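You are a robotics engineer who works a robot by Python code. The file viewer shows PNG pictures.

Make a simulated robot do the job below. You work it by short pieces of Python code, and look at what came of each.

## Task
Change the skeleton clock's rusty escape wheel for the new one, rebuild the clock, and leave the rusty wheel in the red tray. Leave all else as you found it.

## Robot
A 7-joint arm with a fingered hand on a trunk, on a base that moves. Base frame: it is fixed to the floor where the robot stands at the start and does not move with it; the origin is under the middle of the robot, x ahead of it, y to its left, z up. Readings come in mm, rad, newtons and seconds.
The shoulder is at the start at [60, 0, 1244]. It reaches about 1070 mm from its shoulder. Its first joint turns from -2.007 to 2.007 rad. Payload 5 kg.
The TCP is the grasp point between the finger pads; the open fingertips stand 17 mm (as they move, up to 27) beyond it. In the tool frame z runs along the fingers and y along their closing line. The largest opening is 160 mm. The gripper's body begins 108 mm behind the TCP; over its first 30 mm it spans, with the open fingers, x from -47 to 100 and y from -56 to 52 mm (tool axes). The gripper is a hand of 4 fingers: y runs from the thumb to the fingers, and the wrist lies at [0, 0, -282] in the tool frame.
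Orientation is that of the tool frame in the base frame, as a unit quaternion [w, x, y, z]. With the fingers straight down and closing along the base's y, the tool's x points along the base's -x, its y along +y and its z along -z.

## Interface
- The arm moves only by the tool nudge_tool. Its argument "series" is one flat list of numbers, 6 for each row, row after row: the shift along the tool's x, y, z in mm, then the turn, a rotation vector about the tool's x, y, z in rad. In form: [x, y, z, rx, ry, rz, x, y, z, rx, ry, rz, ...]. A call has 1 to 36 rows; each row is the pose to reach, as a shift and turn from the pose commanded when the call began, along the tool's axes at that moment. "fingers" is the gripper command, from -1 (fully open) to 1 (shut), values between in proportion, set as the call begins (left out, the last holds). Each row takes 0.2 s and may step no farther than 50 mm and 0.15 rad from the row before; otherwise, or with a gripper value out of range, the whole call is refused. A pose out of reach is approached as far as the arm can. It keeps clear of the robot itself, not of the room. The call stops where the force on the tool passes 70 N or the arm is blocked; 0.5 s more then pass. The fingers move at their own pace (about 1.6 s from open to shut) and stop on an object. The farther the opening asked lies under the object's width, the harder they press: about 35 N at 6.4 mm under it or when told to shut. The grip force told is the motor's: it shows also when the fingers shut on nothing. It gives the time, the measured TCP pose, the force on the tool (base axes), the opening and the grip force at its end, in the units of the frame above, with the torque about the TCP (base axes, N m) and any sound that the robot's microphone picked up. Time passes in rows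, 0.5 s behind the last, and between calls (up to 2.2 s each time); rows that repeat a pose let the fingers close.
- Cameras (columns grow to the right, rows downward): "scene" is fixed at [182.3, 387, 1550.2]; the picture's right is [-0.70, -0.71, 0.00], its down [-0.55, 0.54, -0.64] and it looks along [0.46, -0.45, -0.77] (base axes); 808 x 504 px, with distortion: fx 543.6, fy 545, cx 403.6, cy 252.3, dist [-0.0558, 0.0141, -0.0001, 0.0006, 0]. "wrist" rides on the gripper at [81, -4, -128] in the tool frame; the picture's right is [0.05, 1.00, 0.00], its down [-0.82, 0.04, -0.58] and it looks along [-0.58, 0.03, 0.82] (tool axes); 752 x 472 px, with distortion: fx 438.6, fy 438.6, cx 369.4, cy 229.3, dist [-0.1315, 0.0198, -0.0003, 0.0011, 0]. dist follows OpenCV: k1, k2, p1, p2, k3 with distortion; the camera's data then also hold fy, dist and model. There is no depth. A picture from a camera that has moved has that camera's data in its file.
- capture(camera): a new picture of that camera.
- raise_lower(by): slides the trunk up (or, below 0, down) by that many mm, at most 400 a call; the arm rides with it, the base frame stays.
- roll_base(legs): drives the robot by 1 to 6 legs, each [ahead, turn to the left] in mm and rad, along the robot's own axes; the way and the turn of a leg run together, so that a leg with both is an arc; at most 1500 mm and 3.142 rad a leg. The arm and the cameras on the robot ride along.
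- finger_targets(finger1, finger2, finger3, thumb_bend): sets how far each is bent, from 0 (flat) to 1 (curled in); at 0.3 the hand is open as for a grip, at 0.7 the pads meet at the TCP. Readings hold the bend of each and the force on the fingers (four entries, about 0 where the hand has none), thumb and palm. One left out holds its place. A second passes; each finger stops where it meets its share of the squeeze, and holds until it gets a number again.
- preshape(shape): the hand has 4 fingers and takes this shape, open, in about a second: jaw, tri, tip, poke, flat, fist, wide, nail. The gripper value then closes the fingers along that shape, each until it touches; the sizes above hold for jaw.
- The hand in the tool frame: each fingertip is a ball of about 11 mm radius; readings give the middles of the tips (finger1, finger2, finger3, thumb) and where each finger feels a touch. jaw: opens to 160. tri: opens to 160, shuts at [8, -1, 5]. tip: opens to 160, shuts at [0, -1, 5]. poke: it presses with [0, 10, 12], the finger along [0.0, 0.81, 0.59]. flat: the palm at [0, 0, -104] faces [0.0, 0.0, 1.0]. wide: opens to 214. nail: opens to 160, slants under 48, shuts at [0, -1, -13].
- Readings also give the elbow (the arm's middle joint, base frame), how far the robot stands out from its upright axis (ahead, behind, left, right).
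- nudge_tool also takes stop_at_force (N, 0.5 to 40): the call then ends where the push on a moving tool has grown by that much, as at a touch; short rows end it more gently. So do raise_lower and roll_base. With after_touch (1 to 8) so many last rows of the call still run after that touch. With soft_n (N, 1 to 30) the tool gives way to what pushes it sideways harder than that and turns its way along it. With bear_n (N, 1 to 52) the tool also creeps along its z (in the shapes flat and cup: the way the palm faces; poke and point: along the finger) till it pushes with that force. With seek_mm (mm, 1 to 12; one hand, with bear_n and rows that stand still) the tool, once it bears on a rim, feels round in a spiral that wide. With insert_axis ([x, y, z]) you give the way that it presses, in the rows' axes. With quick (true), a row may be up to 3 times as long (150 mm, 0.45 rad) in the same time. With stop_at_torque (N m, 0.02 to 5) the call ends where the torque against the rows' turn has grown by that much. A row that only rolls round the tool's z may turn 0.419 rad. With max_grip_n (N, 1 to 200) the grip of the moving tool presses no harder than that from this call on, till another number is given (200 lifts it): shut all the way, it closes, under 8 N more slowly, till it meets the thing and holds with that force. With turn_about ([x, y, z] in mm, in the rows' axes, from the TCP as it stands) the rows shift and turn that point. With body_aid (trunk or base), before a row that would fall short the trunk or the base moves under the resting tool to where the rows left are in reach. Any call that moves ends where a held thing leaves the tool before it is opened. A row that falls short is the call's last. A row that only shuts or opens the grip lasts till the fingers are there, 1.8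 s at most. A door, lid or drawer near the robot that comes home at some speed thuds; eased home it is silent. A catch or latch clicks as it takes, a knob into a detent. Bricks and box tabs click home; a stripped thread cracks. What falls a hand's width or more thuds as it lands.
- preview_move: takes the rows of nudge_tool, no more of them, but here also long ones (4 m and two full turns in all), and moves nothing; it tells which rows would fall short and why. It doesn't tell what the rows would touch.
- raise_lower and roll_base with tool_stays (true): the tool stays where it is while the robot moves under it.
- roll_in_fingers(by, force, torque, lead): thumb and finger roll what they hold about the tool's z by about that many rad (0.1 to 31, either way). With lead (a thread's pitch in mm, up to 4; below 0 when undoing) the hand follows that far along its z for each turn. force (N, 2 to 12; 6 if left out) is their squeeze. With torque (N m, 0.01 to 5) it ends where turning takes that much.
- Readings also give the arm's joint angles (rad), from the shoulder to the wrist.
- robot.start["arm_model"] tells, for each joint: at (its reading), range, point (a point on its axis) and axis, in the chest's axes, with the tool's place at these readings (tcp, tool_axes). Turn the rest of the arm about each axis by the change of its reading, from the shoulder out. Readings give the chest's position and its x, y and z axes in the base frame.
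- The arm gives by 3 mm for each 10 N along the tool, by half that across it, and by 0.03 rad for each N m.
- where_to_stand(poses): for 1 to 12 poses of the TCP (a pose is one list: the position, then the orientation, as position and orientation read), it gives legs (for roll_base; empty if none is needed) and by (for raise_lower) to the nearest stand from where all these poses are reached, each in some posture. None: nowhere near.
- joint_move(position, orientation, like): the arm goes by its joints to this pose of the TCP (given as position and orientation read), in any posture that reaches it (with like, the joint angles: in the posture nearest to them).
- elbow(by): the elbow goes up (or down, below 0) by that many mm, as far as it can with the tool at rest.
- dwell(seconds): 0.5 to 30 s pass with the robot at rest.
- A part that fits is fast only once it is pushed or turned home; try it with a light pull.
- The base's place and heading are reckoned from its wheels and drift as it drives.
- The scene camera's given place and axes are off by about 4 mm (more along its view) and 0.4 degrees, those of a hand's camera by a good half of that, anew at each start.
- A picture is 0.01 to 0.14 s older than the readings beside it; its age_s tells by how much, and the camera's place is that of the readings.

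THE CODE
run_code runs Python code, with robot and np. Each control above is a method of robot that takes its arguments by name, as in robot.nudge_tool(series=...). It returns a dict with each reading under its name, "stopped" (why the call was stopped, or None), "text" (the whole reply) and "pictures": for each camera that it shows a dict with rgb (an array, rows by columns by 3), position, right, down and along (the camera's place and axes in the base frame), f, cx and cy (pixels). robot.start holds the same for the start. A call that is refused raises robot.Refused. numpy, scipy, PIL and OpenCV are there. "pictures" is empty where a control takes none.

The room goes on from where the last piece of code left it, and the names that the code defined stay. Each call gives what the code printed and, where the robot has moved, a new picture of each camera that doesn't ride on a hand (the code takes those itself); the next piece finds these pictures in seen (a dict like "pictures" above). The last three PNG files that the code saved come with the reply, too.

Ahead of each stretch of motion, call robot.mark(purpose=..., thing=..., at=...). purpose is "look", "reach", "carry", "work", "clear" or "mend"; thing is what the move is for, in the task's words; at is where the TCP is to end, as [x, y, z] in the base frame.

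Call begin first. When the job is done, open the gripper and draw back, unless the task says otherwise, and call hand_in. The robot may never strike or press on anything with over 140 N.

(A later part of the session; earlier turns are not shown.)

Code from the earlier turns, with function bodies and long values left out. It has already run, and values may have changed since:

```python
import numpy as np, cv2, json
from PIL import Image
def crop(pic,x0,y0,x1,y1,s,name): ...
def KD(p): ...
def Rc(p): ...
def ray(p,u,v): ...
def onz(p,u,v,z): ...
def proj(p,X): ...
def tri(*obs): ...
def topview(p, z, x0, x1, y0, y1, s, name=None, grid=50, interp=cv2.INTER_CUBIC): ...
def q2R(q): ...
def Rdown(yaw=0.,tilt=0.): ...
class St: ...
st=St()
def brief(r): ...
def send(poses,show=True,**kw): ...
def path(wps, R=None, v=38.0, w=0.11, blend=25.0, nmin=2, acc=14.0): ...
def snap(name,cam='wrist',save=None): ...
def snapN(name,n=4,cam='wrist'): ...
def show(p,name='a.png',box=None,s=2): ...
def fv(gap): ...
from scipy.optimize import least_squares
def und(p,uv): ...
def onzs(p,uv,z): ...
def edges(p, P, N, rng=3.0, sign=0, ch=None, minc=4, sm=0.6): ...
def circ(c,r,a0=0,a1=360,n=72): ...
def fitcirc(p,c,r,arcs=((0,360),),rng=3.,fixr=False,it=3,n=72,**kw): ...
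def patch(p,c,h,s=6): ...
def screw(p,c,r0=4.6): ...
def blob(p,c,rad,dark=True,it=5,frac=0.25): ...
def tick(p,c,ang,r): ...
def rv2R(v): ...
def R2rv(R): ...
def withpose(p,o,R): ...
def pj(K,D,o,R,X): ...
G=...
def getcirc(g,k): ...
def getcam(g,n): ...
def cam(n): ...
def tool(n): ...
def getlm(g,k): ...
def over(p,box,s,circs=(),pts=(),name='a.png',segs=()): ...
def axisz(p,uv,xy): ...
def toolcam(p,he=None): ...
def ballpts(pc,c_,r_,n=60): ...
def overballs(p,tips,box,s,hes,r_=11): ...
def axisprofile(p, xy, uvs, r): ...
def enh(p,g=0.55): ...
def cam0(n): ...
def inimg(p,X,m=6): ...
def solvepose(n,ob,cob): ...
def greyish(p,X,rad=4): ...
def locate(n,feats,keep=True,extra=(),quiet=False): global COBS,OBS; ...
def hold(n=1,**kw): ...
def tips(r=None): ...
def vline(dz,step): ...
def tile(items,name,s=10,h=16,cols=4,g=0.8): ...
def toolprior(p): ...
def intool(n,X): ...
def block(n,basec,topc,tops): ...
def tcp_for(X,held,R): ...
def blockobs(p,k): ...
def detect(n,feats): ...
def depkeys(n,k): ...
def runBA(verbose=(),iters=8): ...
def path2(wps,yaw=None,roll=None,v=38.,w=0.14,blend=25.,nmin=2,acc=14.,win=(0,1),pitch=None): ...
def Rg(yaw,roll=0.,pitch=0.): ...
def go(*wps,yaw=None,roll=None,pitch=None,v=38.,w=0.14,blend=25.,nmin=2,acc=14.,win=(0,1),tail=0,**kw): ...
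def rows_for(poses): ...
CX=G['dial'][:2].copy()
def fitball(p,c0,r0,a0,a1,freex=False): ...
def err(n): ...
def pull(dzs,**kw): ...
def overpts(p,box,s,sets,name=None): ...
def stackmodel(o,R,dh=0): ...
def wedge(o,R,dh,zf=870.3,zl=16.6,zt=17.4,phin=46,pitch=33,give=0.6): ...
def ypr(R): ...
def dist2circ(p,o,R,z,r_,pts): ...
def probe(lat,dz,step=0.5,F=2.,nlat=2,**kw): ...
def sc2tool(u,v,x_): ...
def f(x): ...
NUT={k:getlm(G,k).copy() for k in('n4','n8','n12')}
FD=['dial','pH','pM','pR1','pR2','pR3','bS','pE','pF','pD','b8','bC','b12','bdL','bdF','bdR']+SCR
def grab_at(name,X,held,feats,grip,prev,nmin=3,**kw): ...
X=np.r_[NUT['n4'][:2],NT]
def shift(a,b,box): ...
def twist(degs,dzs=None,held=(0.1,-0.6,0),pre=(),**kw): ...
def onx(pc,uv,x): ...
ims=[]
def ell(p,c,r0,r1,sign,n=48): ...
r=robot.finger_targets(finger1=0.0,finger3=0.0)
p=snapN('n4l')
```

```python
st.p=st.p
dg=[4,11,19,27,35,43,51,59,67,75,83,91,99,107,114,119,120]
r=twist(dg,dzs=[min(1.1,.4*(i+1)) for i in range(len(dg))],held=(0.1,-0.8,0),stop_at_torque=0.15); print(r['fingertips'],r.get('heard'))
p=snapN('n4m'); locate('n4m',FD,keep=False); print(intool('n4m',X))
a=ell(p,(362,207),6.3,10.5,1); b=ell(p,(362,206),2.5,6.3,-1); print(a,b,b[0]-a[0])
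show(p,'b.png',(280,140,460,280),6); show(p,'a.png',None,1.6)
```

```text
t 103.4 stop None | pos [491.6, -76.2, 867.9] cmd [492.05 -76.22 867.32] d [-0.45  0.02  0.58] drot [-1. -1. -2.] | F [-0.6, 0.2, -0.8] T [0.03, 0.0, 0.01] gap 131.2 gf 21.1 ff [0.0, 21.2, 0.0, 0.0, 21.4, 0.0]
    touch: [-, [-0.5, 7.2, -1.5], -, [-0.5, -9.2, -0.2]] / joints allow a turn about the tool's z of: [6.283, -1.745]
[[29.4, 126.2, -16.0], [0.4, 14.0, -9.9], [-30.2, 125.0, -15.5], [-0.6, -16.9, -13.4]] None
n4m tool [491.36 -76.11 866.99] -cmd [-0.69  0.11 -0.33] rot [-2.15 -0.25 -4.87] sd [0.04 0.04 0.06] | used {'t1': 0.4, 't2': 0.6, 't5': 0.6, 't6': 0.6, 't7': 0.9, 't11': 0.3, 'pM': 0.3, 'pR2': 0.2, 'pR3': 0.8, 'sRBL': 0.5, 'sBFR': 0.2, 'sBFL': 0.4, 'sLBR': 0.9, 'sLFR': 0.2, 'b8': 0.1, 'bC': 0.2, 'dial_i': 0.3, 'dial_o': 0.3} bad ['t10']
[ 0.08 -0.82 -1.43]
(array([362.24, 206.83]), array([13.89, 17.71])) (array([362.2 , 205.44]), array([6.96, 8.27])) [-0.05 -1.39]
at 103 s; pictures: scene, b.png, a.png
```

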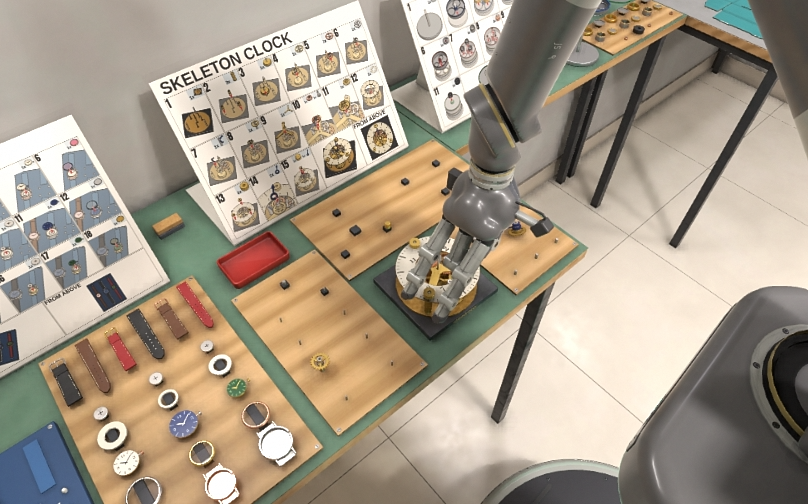

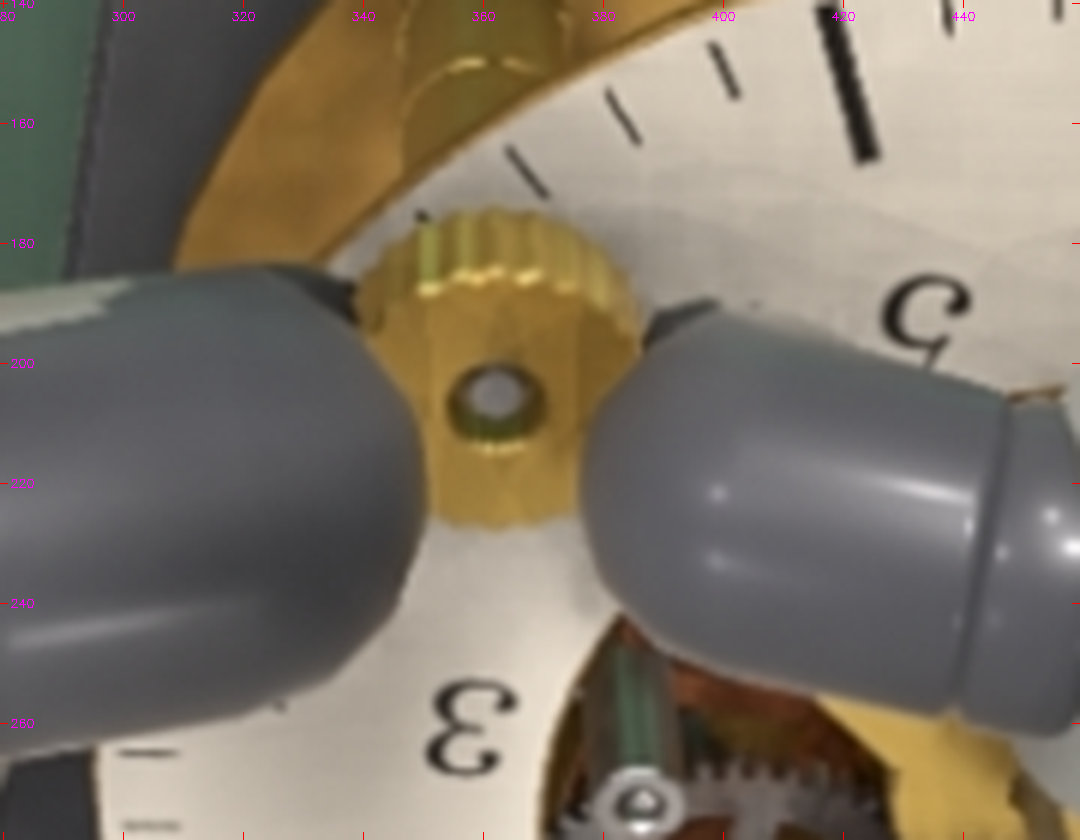

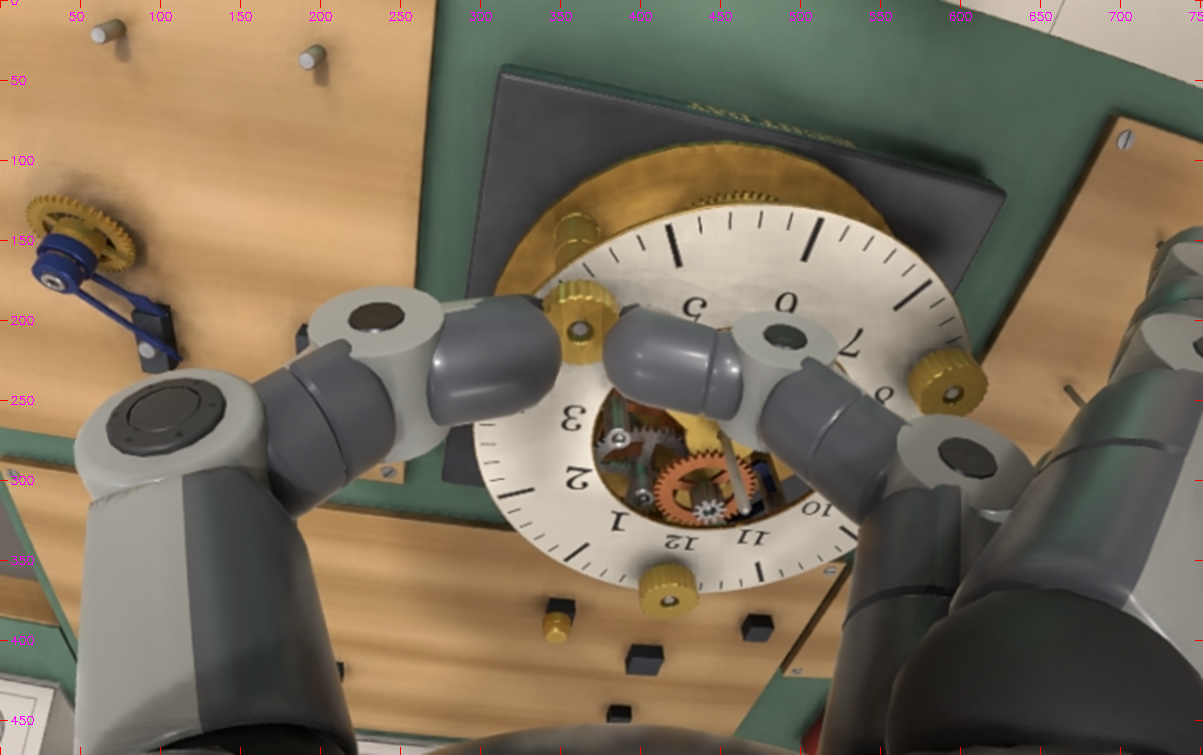

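```python
r=pull([0.7,1.4,1.4]); print(r.get('heard'))
p=snapN('n4n'); locate('n4n',FD,keep=False); print(intool('n4n',X))
a=ell(p,(362,207),6.3,10.5,1); b=ell(p,(362,206),2.5,6.3,-1); print(a,b,b[0]-a[0])
Image.fromarray(np.hstack([show(st.pics[n],None,(327,165,397,235),7) for n in ('n4k','n4m','n4n')])).save('a.png')
```

```text
t 104.1 stop None | pos [491.6, -76.1, 868.0] cmd [492.05 -76.22 868.72] d [-0.45  0.12 -0.72] drot [-3. -1. -6.] | F [1.2, -2.7, -6.1] T [0.0, 0.01, 0.03] gap 131.3 gf 20.3 ff [0.1, 19.5, 0.0, 0.2, 21.7, 0.0]
    touch: [-, [0.2, 6.2, 0.9], -, [0.1, -9.0, -0.1]] / joints allow a turn about the tool's z of: [6.283, -1.745]
None
n4n tool [491.34 -76.08 867.04] -cmd [-0.72  0.14 -1.68] rot [-2.52 -0.56 -6.02] sd [0.04 0.04 0.07] | used {'t1': 0.4, 't2': 0.6, 't5': 0.5, 't6': 0.6, 't7': 0.9, 't11': 0.3, 'pM': 0.3, 'pR2': 0.2, 'pR3': 0.9, 'sRBL': 0.3, 'sBFR': 0.3, 'sBFL': 0.4, 'sLBR': 1.0, 'sLFR': 0.3, 'b8': 0.0, 'bC': 0.2, 'dial_i': 0.2, 'dial_o': 0.3} bad ['t10']
[ 0.05 -0.85 -1.39]
(array([362.13, 206.79]), array([13.83, 17.63])) (array([362.1 , 205.38]), array([6.99, 7.94])) [-0.03 -1.41]
at 104 s; pictures: scene, a.png
```

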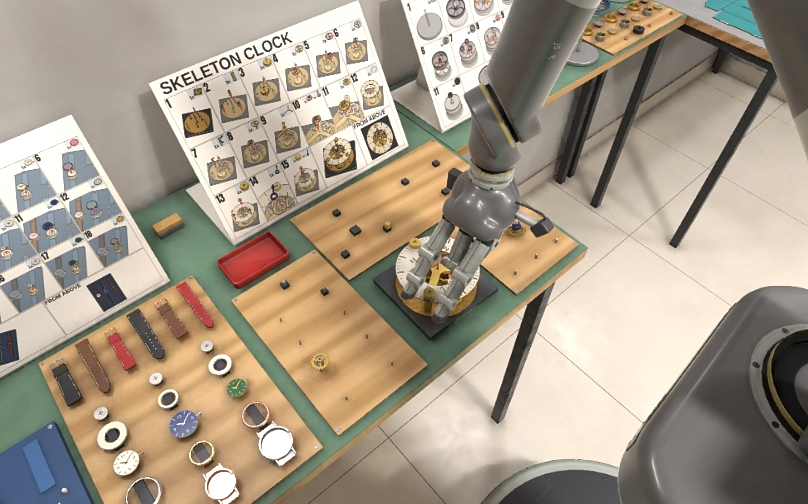

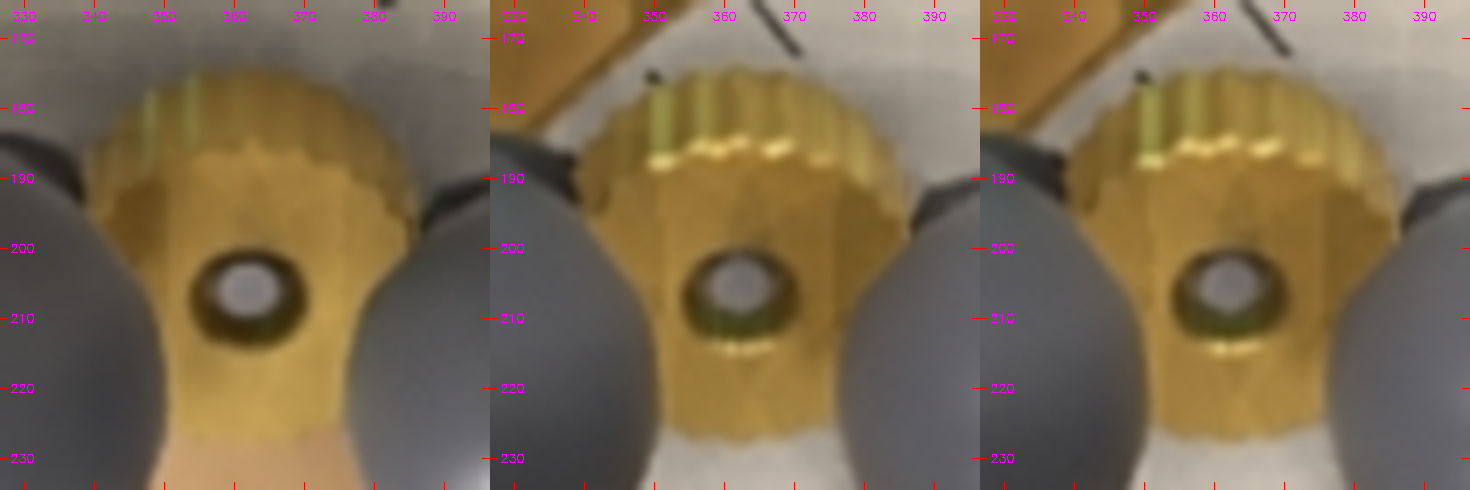

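```python
dg=[4,11,19,27,35,43,51,59,67,75,83,89,92,92]
r=twist(dg,dzs=[-0.9+a/360*1.0 for a in dg[:-1]]+[0.3],held=(0.05,-0.85,0),stop_at_torque=0.15); print(r['fingertips'],r.get('heard'),r['joint angles'])
p=snapN('n4o'); locate('n4o',FD,keep=False); print(intool('n4o',X))
Image.fromarray(np.hstack([show(st.pics[n],None,(327,165,397,235),7) for n in ('n4k','n4n','n4o')])).save('b.png'); show(p,'a.png',None,1.6)
```

```text
t 107.1 stop None | pos [489.4, -76.3, 866.0] cmd [491.23 -77.12 869.02] d [-1.83  0.82 -3.02] drot [-1.  2.  1.] | F [2.1, 3.8, -5.7] T [0.0, -0.02, 0.01] gap 131.3 gf 20.5 ff [0.0, 19.2, 0.0, 0.1, 21.7, 0.1]
    touch: [-, [-0.6, 6.9, -0.5], -, [-0.1, -9.1, 0.4]] / joints allow a turn about the tool's z of: [6.283, -0.175]
[[29.4, 126.2, -16.0], [0.4, 14.0, -9.9], [-30.2, 125.0, -15.5], [-0.6, -16.9, -13.4]] None [0.567, 0.78, 0.449, 2.101, -0.913, 0.545, -2.906]
n4o tool [490.6  -77.28 867.21] -cmd [-0.63 -0.17 -1.82] rot [ 0.11  0.95 -4.57] sd [0.06 0.05 0.1 ] | used {'t1': 0.3, 't2': 0.5, 't3': 0.8, 't6': 0.4, 't7': 0.4, 't9': 0.5, 'sRFL': 0.8, 'sLFR': 0.4, 'dial_i': 0.3, 'dial_o': 0.2} bad ['pD']
[-0.22 -0.74 -1.22]
at 107 s; pictures: scene, b.png, a.png
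```

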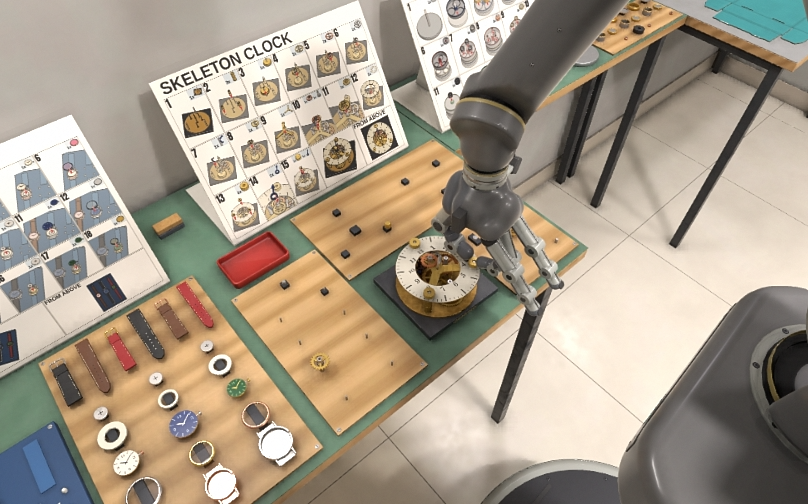

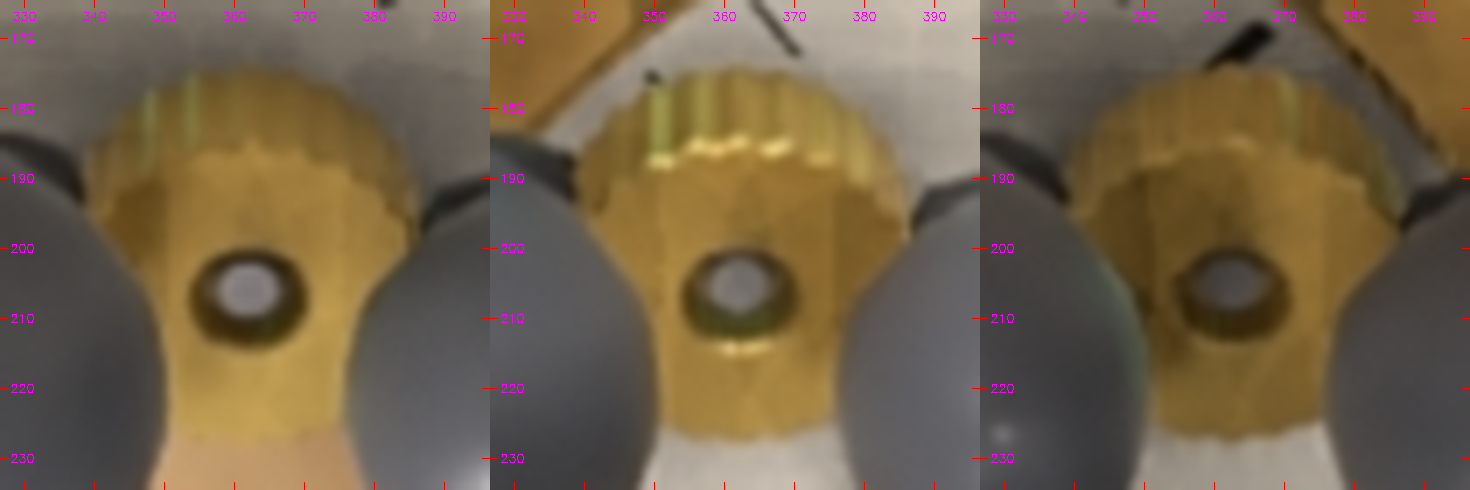

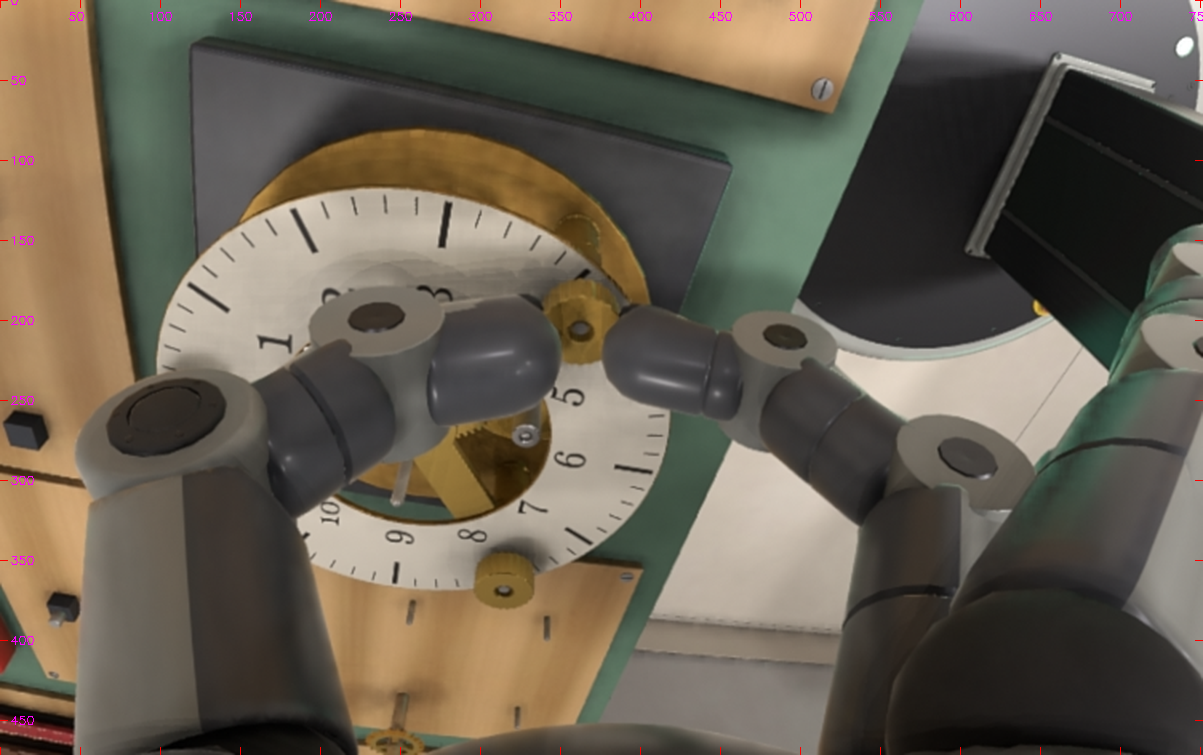

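```python
P0=st.p.copy()
r=send([(P0+[0.2,0.5,-2.0],st.R),(P0+[0.36,0.8,-3.3],st.R),(P0+[0.36,0.8,-3.6],st.R)],fingers=fv(13)); print(r['fingertips'],r['shape'])
p=snapN('n4p'); locate('n4p',FD,keep=False); X=np.r_[NUT['n4'][:2],869.4]; print(intool('n4p',X))
show(p,'b.png',(280,140,460,280),6)
```

```text
t 108.2 stop None | pos [490.2, -75.0, 867.0] cmd [491.59 -76.32 865.42] d [-1.39  1.32  1.58] drot [-1.  2. -4.] | F [-0.3, -0.1, 0.7] T [-0.02, 0.0, -0.01] gap 13.7 gf 0.1 ff [0.1, 0.0, 0.1, 0.0, 0.0, 0.0]
    joints allow a turn about the tool's z of: [6.283, -0.175]
[[29.4, 126.2, -16.0], [-0.3, 17.8, -11.3], [-30.2, 125.0, -15.5], [0.5, -19.3, -13.3]] nail
n4p tool [491.   -77.18 866.37] -cmd [-0.58 -0.86  0.95] rot [ 0.51  0.83 -3.64] sd [0.05 0.05 0.1 ] | used {'t1': 0.2, 't2': 0.5, 't3': 0.6, 't6': 0.4, 't7': 0.1, 't9': 0.2, 'sRFL': 1.0, 'sLFR': 0.6, 'dial_i': 0.2, 'dial_o': 0.2} bad ['t10', 'pD']
[-0.17 -0.26 -3.04]
at 108 s; pictures: scene, b.png
```

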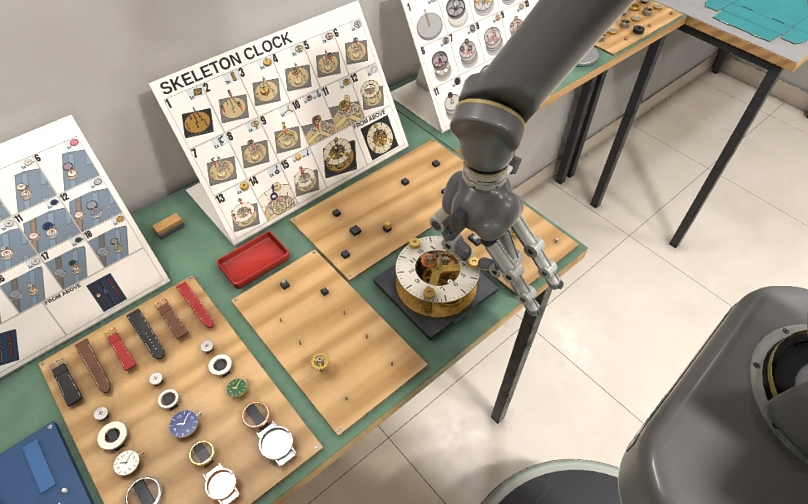

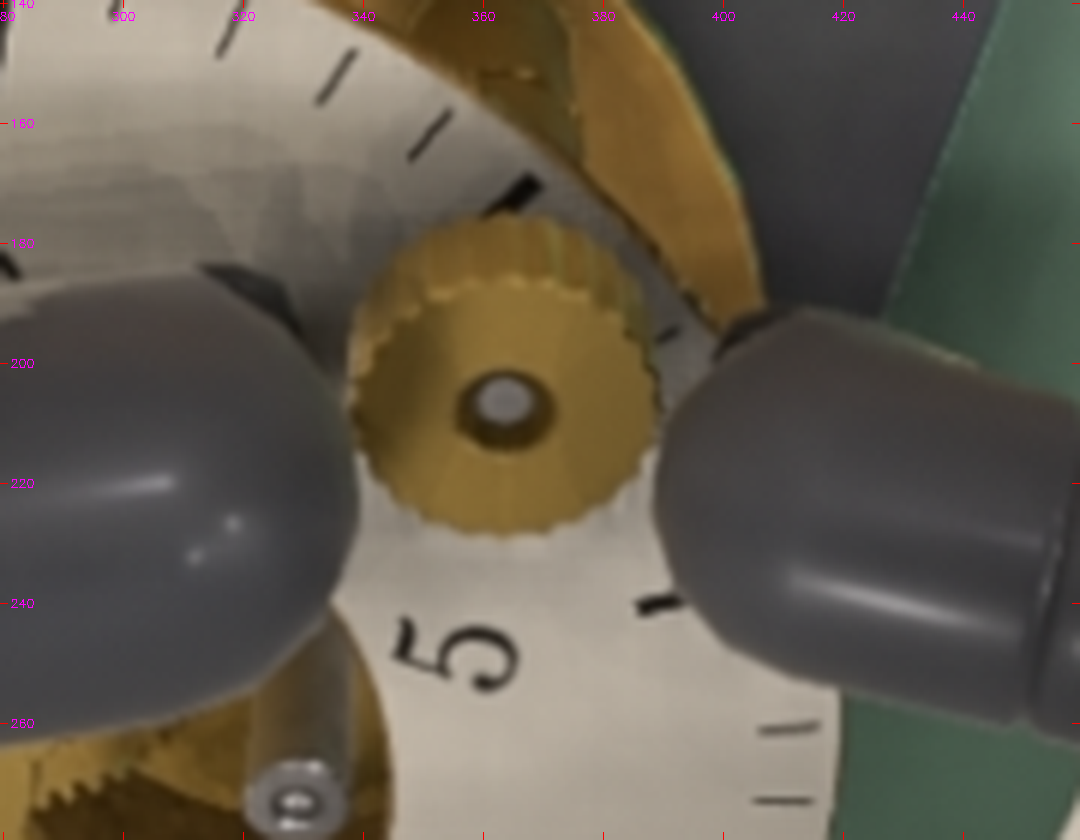

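```python
p=st.pics['n4p']
a=ell(p,(363.5,207.7),6.3,10.5,1); b=ell(p,(363.5,206.3),2.5,6.3,-1); print(a,b,b[0]-a[0])
for n,c in (('n4c',(363.5,211.5)),('n4p',(363.5,207.7))):
    p=st.pics[n]; a=ell(p,c,6.3,10.5,1); b=ell(p,(c[0],c[1]-1.4),2.5,6.3,-1)
    print(n,'ring z',axisz(cam(n),a[0],NUT['n4'][:2]),'stud z',axisz(cam(n),b[0],NUT['n4'][:2]))
Image.fromarray(np.hstack([show(st.pics['n4c'],None,(330,175,398,243),10),show(st.pics['n4p'],None,(330,171,398,239),10)])).save('a.png')
p=snapN('n4p8',n=12)
Image.fromarray(np.hstack([show(p,None,(345,190,381,226),18),show(p,None,(297,350,333,386),18)])).save('b.png')
```

```text
(array([363.81, 208.08]), array([14.12, 17.26])) (array([363.67, 206.31]), array([6.9 , 8.21])) [-0.14 -1.76]
n4c ring z (np.float64(869.0873770272756), np.float64(0.054532070350253724), np.float64(151.8766209319332)) stud z (np.float64(868.2597515271775), np.float64(0.058058473067337274), np.float64(152.5686530515383))
n4p ring z (np.float64(868.9852512669625), np.float64(0.03125308731850546), np.float64(153.80994987416685)) stud z (np.float64(867.8363906707782), np.float64(0.048839766716057165), np.float64(154.77629545227555))
at 108 s; pictures: a.png, b.png
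```

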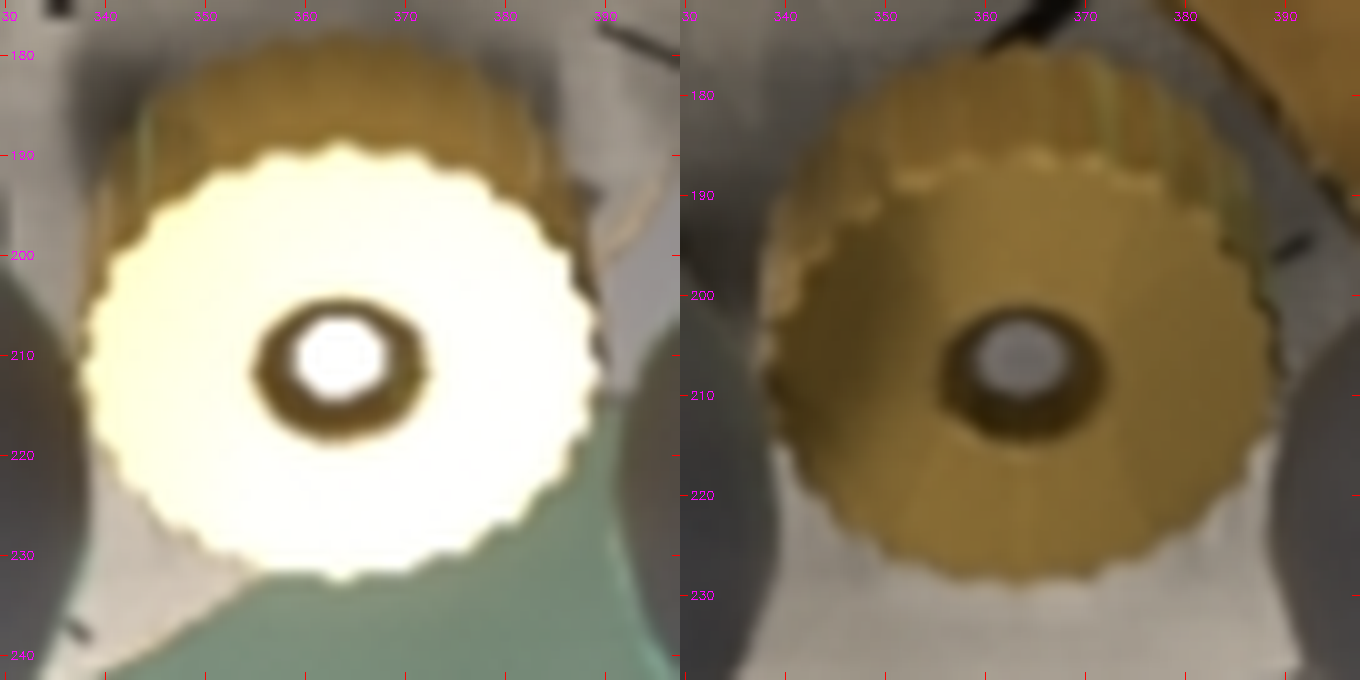

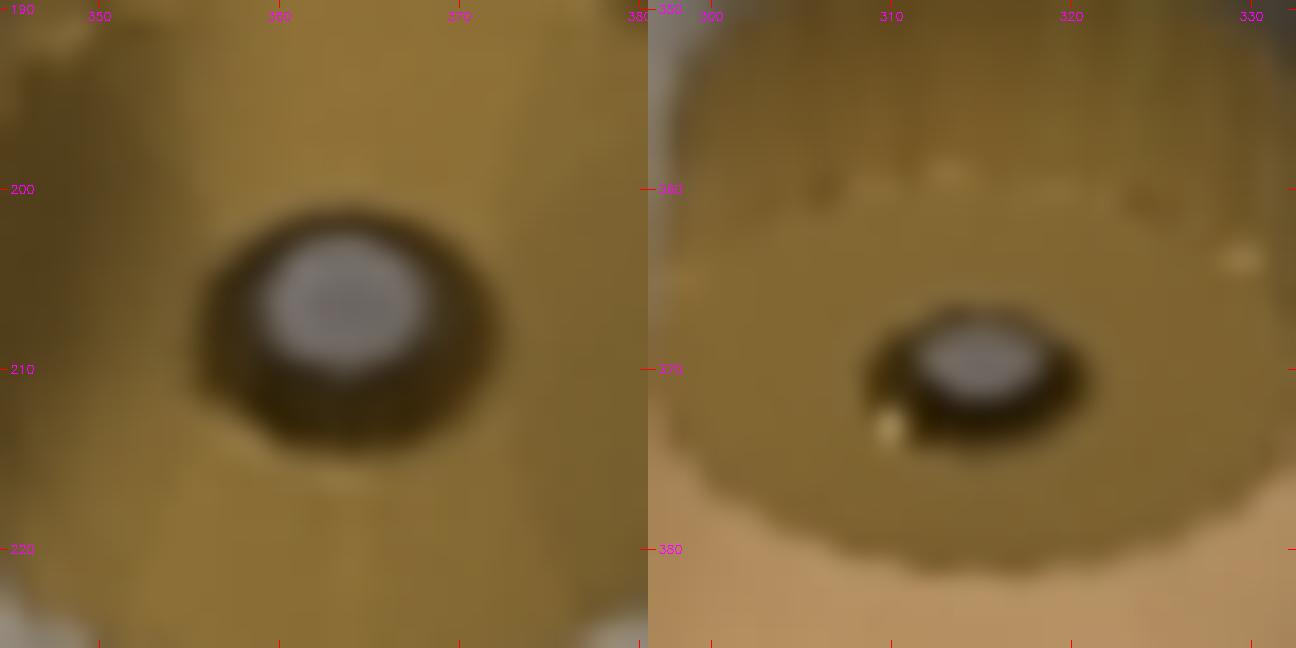

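```python
t,Rt=tool('n4p'); X=np.r_[NUT['n4'][:2],868.7]
d=tcp_for(X,[0,-0.6,-3.8],Rt)-t; print(d)
r=send([(st.p+d,st.R)])
robot.mark(purpose='work',thing="the dial's nut at 4 o'clock",at=[float(x) for x in t+d])
r=robot.roll_in_fingers(by=-6.3,force=6,lead=-0.5); st.last=r; print(r['text'])
p=snapN('n4q',n=8); locate('n4q',FD,keep=False); print(intool('n4q',X))
show(p,'b.png',(280,140,460,280),6)
```

```text
[-0.38  0.13 -1.45]
t 108.8 stop None | pos [490.3, -76.8, 864.2] cmd [491.2  -76.19 863.98] d [-0.9  -0.61  0.22] drot [-1.  2. -4.] | F [0.1, 0.3, -0.1] T [-0.05, -0.03, -0.02] gap 14.4 gf 0.0 ff [0.0, 0.0, 0.1, 0.0, 0.0, 0.0]
    joints allow a turn about the tool's z of: [6.283, -0.175]
t: 125.2
position: [489.4, -76.4, 867.7]
orientation: [-0.01, 0.602, 0.799, 0.001]
force: [0.2, -0.8, -0.6]
mean force: [1.2, 0.31, 1.12]
wrist_torque: [0.04, -0.02, 0.0]
finger_gap: 0.0
grasp_force: 11.7
shape: nail
bend: [0.05, 0.75, 0.02, 0.85]
finger forces: [0.0, 0.0, 0.0, 0.1, 0.1, 0.1]
fingertips: [[30.2, 119.1, -9.7], [-0.2, 6.8, -12.0], [-30.3, 123.2, -13.9], [-0.6, -11.3, -14.4]]
joint angles: [0.159, 0.709, -0.026, 2.119, -0.014, 0.382, -0.637]
elbow: [334.8, -45.2, 1512.7]
trunk travel left (down, up): [-853.0, 137.0]
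robot x, y, heading: [-3.9, -0.0, -0.003]
stands out: [635.0, 302.0, 345.0, 345.0]
chest position: [0.4, 0.2, 1243.1]
chest axes: [[1.0, 0.0, -0.0001], [0.0, 1.0, -0.0001], [0.0001, 0.0001, 1.0]]
fingers rolled: -0.192
strokes: 1
stopped: the grip shut on nothing
n4q tool [490.04 -78.03 868.25] -cmd [-1.16 -1.84  4.27] rot [  -66.43    12.42 -2971.94] sd [0.04 0.04 0.11] | used {'pH': 0.5, 'pM': 0.2, 'sRBR': 0.3, 'sBFR': 0.3, 'bS': 0.1, 'dial_i': 0.2, 'dial_o': 0.3} bad ['t1', 't5', 't6', 't11', 'sBBR']
[ 0.65  1.55 -0.45]
at 125 s; pictures: scene, b.png
```

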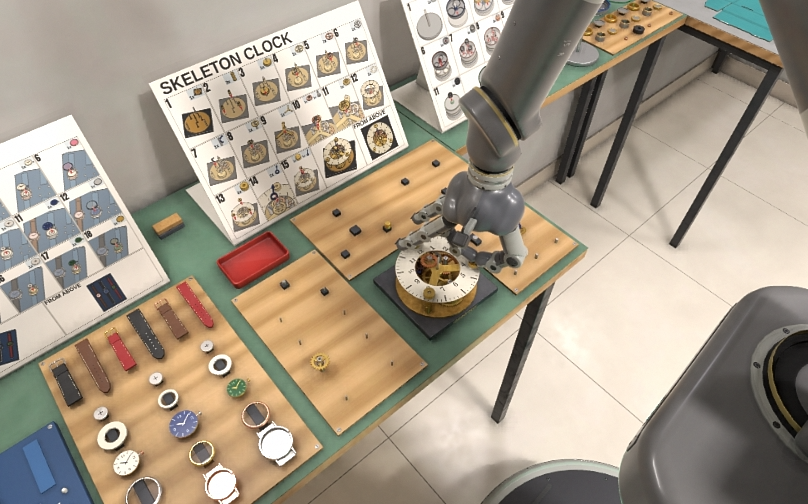

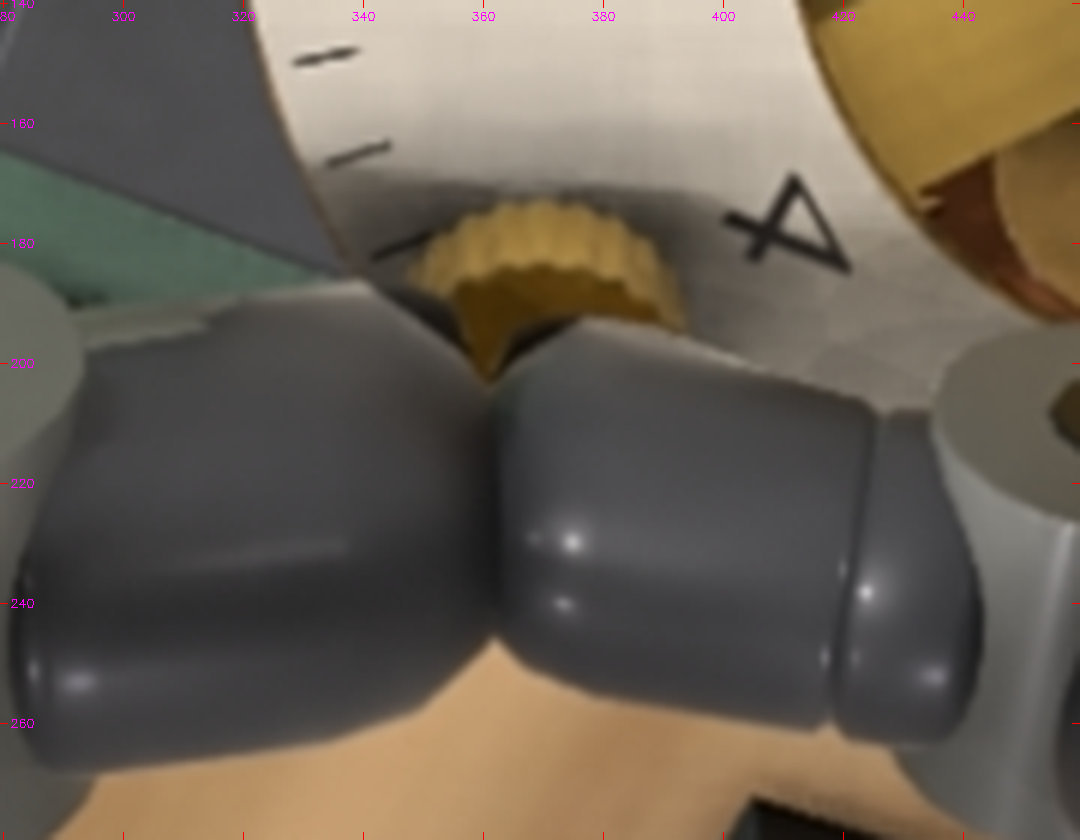

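```python
Rm=q2R(st.last['orientation']); print(ypr(Rm), ypr(tool('n4q')[1]), ypr(q2R(st.log[-1][2]['orientation'])), st.yaw,st.roll,st.pitch)
p=st.pics['n4q']; show(p,'a.png',None,1.6)
s=snapN('s9',cam='scene')
I=np.hstack([show(st.pics['sc'],None,(365,195,545,345),4),show(s,None,(365,195,545,345),4)]); Image.fromarray(I).save('b.png')
print({k:shift('sc','s9',v) for k,v in {'baseF':(415,318,450,345),'baseL':(368,262,392,295),'dialL':(392,265,415,295)}.items()})
print(G.keys())
```

```text
[-73.99  -0.6    0.98] [-73.63  -0.41   0.98] [96.48  2.11  0.04] 96.69999999999999 2 0
{'baseF': array([ 0.8 , -0.02], dtype=float32), 'baseL': array([-0.4 , -0.03], dtype=float32), 'dialL': array([-0.14, -0.04], dtype=float32)}
dict_keys(['he', 's0', 'dial', 'nut', 'zs', 'Tc1', 'Tc2b', 'Tcard', 'Tw0', 'LsRFR', 'LsRFL', 'LsRBR', 'LsRBL', 'LsBFR', 'LsBBL', 'LsBBR', 'LsBFL', 'LsLBR', 'LsLFR', 'LsLFL', 'LpR1', 'LpR2', 'LpR3', 'LpH', 'LpM', 'Ln12', 'Ln4', 'Ln8', 'Tc3', 'Tc2c', 'Tc4', 'Tc5', 'Tc6', 'Tc7', 'LpD', 'LpE', 'LpF', 'LpG', 'LpC', 'Tk1', 'Lb4', 'Lb8', 'Lb12', 'LbC', 'LbdL', 'LbdF', 'LbdR', 'LbS', 'Tk2', 'Tk3', 'Tk4', 'Tm1', 'Tm2', 'Tm3', 'Tm4', 'Tm5', 'Tm6', 'Tr1', 'Tr2', 'Tr3', 'Tr4', 'Tr5', 'Tr6', 'Tr7', 'Tr8', 'Tr9', 'Tq1', 'Tq2', 'Tq3', 'Tn4a', 'Tn4b', 'Tn4c', 'Tn4d', 'Tn4e', 'Tn4f', 'Tn4g', 'Tn4h', 'Tn4i', 'Tn4j', 'Tn4k', 'Tn4l', 'Tn4m', 'Tn4n', 'Tn4o', 'Tn4p', 'Tn4q'])
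at 125 s; pictures: a.png, b.png
```

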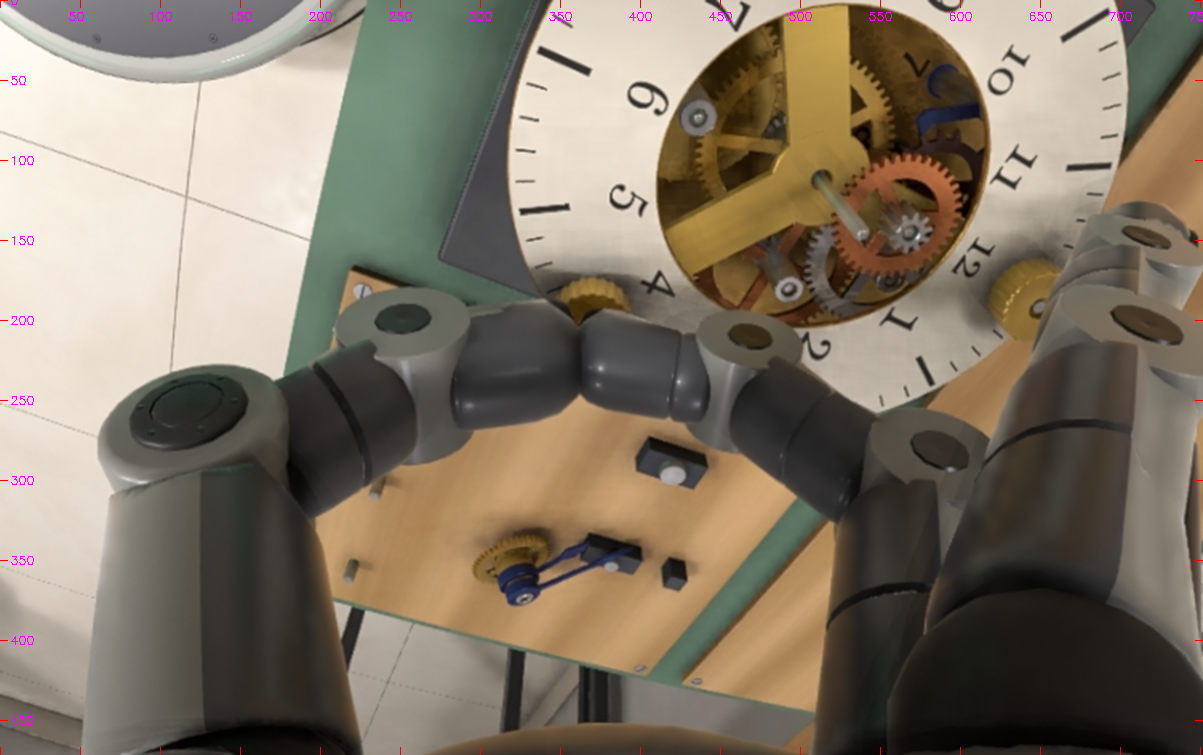

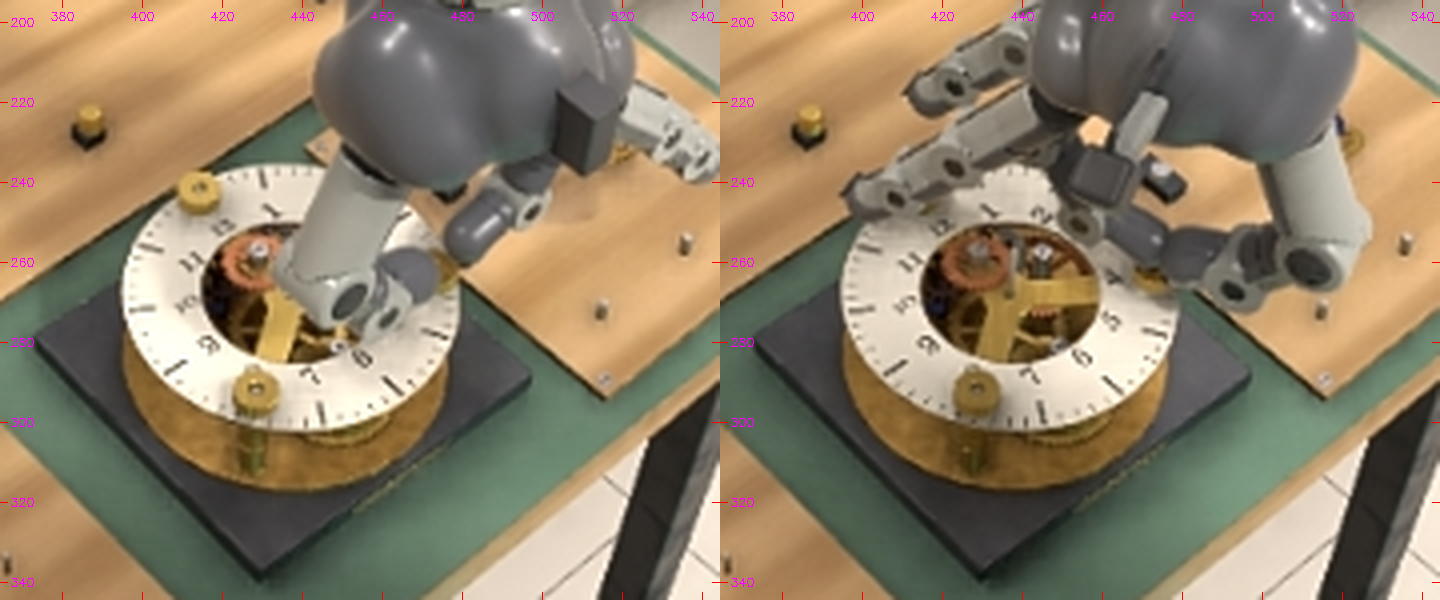

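```python
st.yaw,st.roll,st.pitch=-73.7,-0.5,0.95; st.R=Rg(st.yaw,st.roll,st.pitch)
st.p=tool('n4q')[0]-np.array([-0.5,-0.3,0.0]); st.pics['n4q']['cmd']=(st.p.copy(),st.R.copy())
FIX=[k for k in FD if k!='dial']
def moveclock(dx,dy,da):
    global CX,NUT
    c=G['dial'][:2].copy(); Rz=np.array([[np.cos(da),-np.sin(da)],[np.sin(da),np.cos(da)]]); T=lambda x:c+[dx,dy]+Rz@(np.array(x[:2])-c)
    for k in NUT: NUT[k]=np.r_[T(NUT[k]),NUT[k][2]]; G['L'+k]=T(G['L'+k])
    G['dial']=G['dial'].copy(); G['dial'][:2]+=[dx,dy]; G['dial'][3]+=da; CX=G['dial'][:2].copy()
def refit(names,feats,apply=True):
    for it in range(2):
        data={}
        for n in names:
            cam0(n); ob,cob=detect(n,feats); p=st.pics[n]; data[n]=(ob,cob,[und(p,E) for k,E,s in cob],KD(p))
        def f(x,det=False):
            g=dict(G); g['dial']=G['dial'].copy(); g['dial'][:2]+=x[:2]; g['dial'][3]+=x[2]/1000; res=[]; d={}
            for i,n in enumerate(names):
                g['T'+n]=x[3+6*i:9+6*i]; o,R=getcam(g,n); ob,cob,UN,(K,D)=data[n]
                for k,uv,s in ob:
                    e=pj(K,D,o,R,getlm(g,k))[0]-uv; d[n,k]=round(float(np.linalg.norm(e)),1); e=e/s; res.append(e/np.sqrt(1+(e@e)/6))
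                for (k,E,s),U in zip(cob,UN):
                    cc,rr=getcirc(g,k); dd=U@R.T; t=(cc[2]-o[2])/dd[:,2]; X_=o+dd*t[:,None]
                    e=(np.linalg.norm(X_[:,:2]-cc[:2],axis=1)-rr)/t*K[0,0]/s; res.append(e/np.sqrt(np.sqrt(1+e*e/3)))
                res.append(g['T'+n]/np.array([.6,.6,.6,1.7,1.7,1.7]))
            res.append(x[:3]/[5,5,50])
            return d if det else np.concatenate(res)
        s=least_squares(f,np.r_[0,0,0,np.concatenate([G['T'+n] for n in names])],method='lm')
        print('clock d',s.x[:3],'sd',np.sqrt(np.diag(np.linalg.inv(s.jac.T@s.jac)))[:3],f(s.x,True) if it else '')
        if not apply: return
        moveclock(s.x[0],s.x[1],s.x[2]/1000)
        for i,n in enumerate(names): G['T'+n]=s.x[3+6*i:9+6*i]
print(G['dial'])
for nn in (['n4c'],['n4j'],['n4l'],['n4n'],['n4p']): refit(nn,FD,apply=False)
refit(['n4q'],FD); print(G['dial'],NUT,tool('n4q')[0])
```

```text
[528.8  -32.68 857.98  -0.09  36.29  67.63  60.53]
clock d [-0.16  0.21 -0.38] sd [0.27 0.21 1.76] 
clock d [-1.12 -0.2  10.44] sd [0.24 0.2  1.74] 
clock d [ 0.18 -0.37  3.  ] sd [0.21 0.18 1.47] 
clock d [ 0.26 -0.09  2.82] sd [0.11 0.11 1.07] 
clock d [0.13 0.27 5.59] sd [0.15 0.18 1.4 ] 
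clock d [0.54 0.5  9.65] sd [0.25 0.23 1.6 ] 
clock d [-0.    0.01  0.03] sd [0.25 0.23 1.59] {('n4q', 't1'): 0.2, ('n4q', 't5'): 0.3, ('n4q', 't6'): 0.2, ('n4q', 't11'): 0.3, ('n4q', 'pH'): 0.1, ('n4q', 'pM'): 0.2, ('n4q', 'sRBR'): 0.6, ('n4q', 'sBFR'): 0.7, ('n4q', 'sBBR'): 3.6, ('n4q', 'bS'): 0.2}
[529.34 -32.18 857.98  -0.08  36.29  67.63  60.53] {'n4': array([492.32, -76.83, 867.79]), 'n8': array([500.26,  18.04, 867.79]), 'n12': array([587.07, -37.08, 867.79])} [490.43 -77.34 868.32]
at 125 s; pictures: none, as the robot has not moved
```

```python
p=st.pics['n4k']; pc=toolcam(p)
show(p,'a.png',(30,160,390,400),4)
def capsule_pts(pc,A,B,r,n=60):
    # silhouette-ish: sample circles along the axis
    A=np.array(A,float);B=np.array(B,float);u=(B-A)/np.linalg.norm(B-A); e1=np.array([1.,0,0]); e2=np.cross(u,e1); out=[]
    o=np.array(pc['position'])
    for t in np.linspace(0,1,12):
        C=A+t*(B-A); w=o-C; w-=u*(w@u); d=np.linalg.norm(w); w/=d; s=np.cross(u,w); ca=r/d; sa=np.sqrt(1-ca*ca)
        out+=[C+r*(ca*w+sa*s),C+r*(ca*w-sa*s)]
    return proj(pc,np.array(out))
for nm,uv,x in (('tIP',(235,198),13),('tIP',(235,198),15),('tMP',(100,258),15),('tMP',(100,258),18)): print(nm,onx(pc,uv,x) if False else onz and (lambda o,d:o+d*(x-o[0])/d[0])(*ray(pc,*uv)))
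I=show(p,None,(30,160,390,400),4)
for r_,col in ((12.5,(0,255,0)),(11,(255,255,0))):
    for u,v in ((capsule_pts(pc,[0,-40,-20.3],[0,-64.5,-54.5],r_)+.5-[30,160])*4).astype(int): cv2.circle(I,(int(u),int(v)),2,col,-1)
Image.fromarray(I).save('a.png')
```

```text
tIP [ 13.   -39.6  -20.46]
tIP [ 15.   -38.55 -23.66]
tMP [ 15.   -65.21 -53.43]
tMP [ 18.   -62.46 -56.9 ]
at 125 s; pictures: a.png
```

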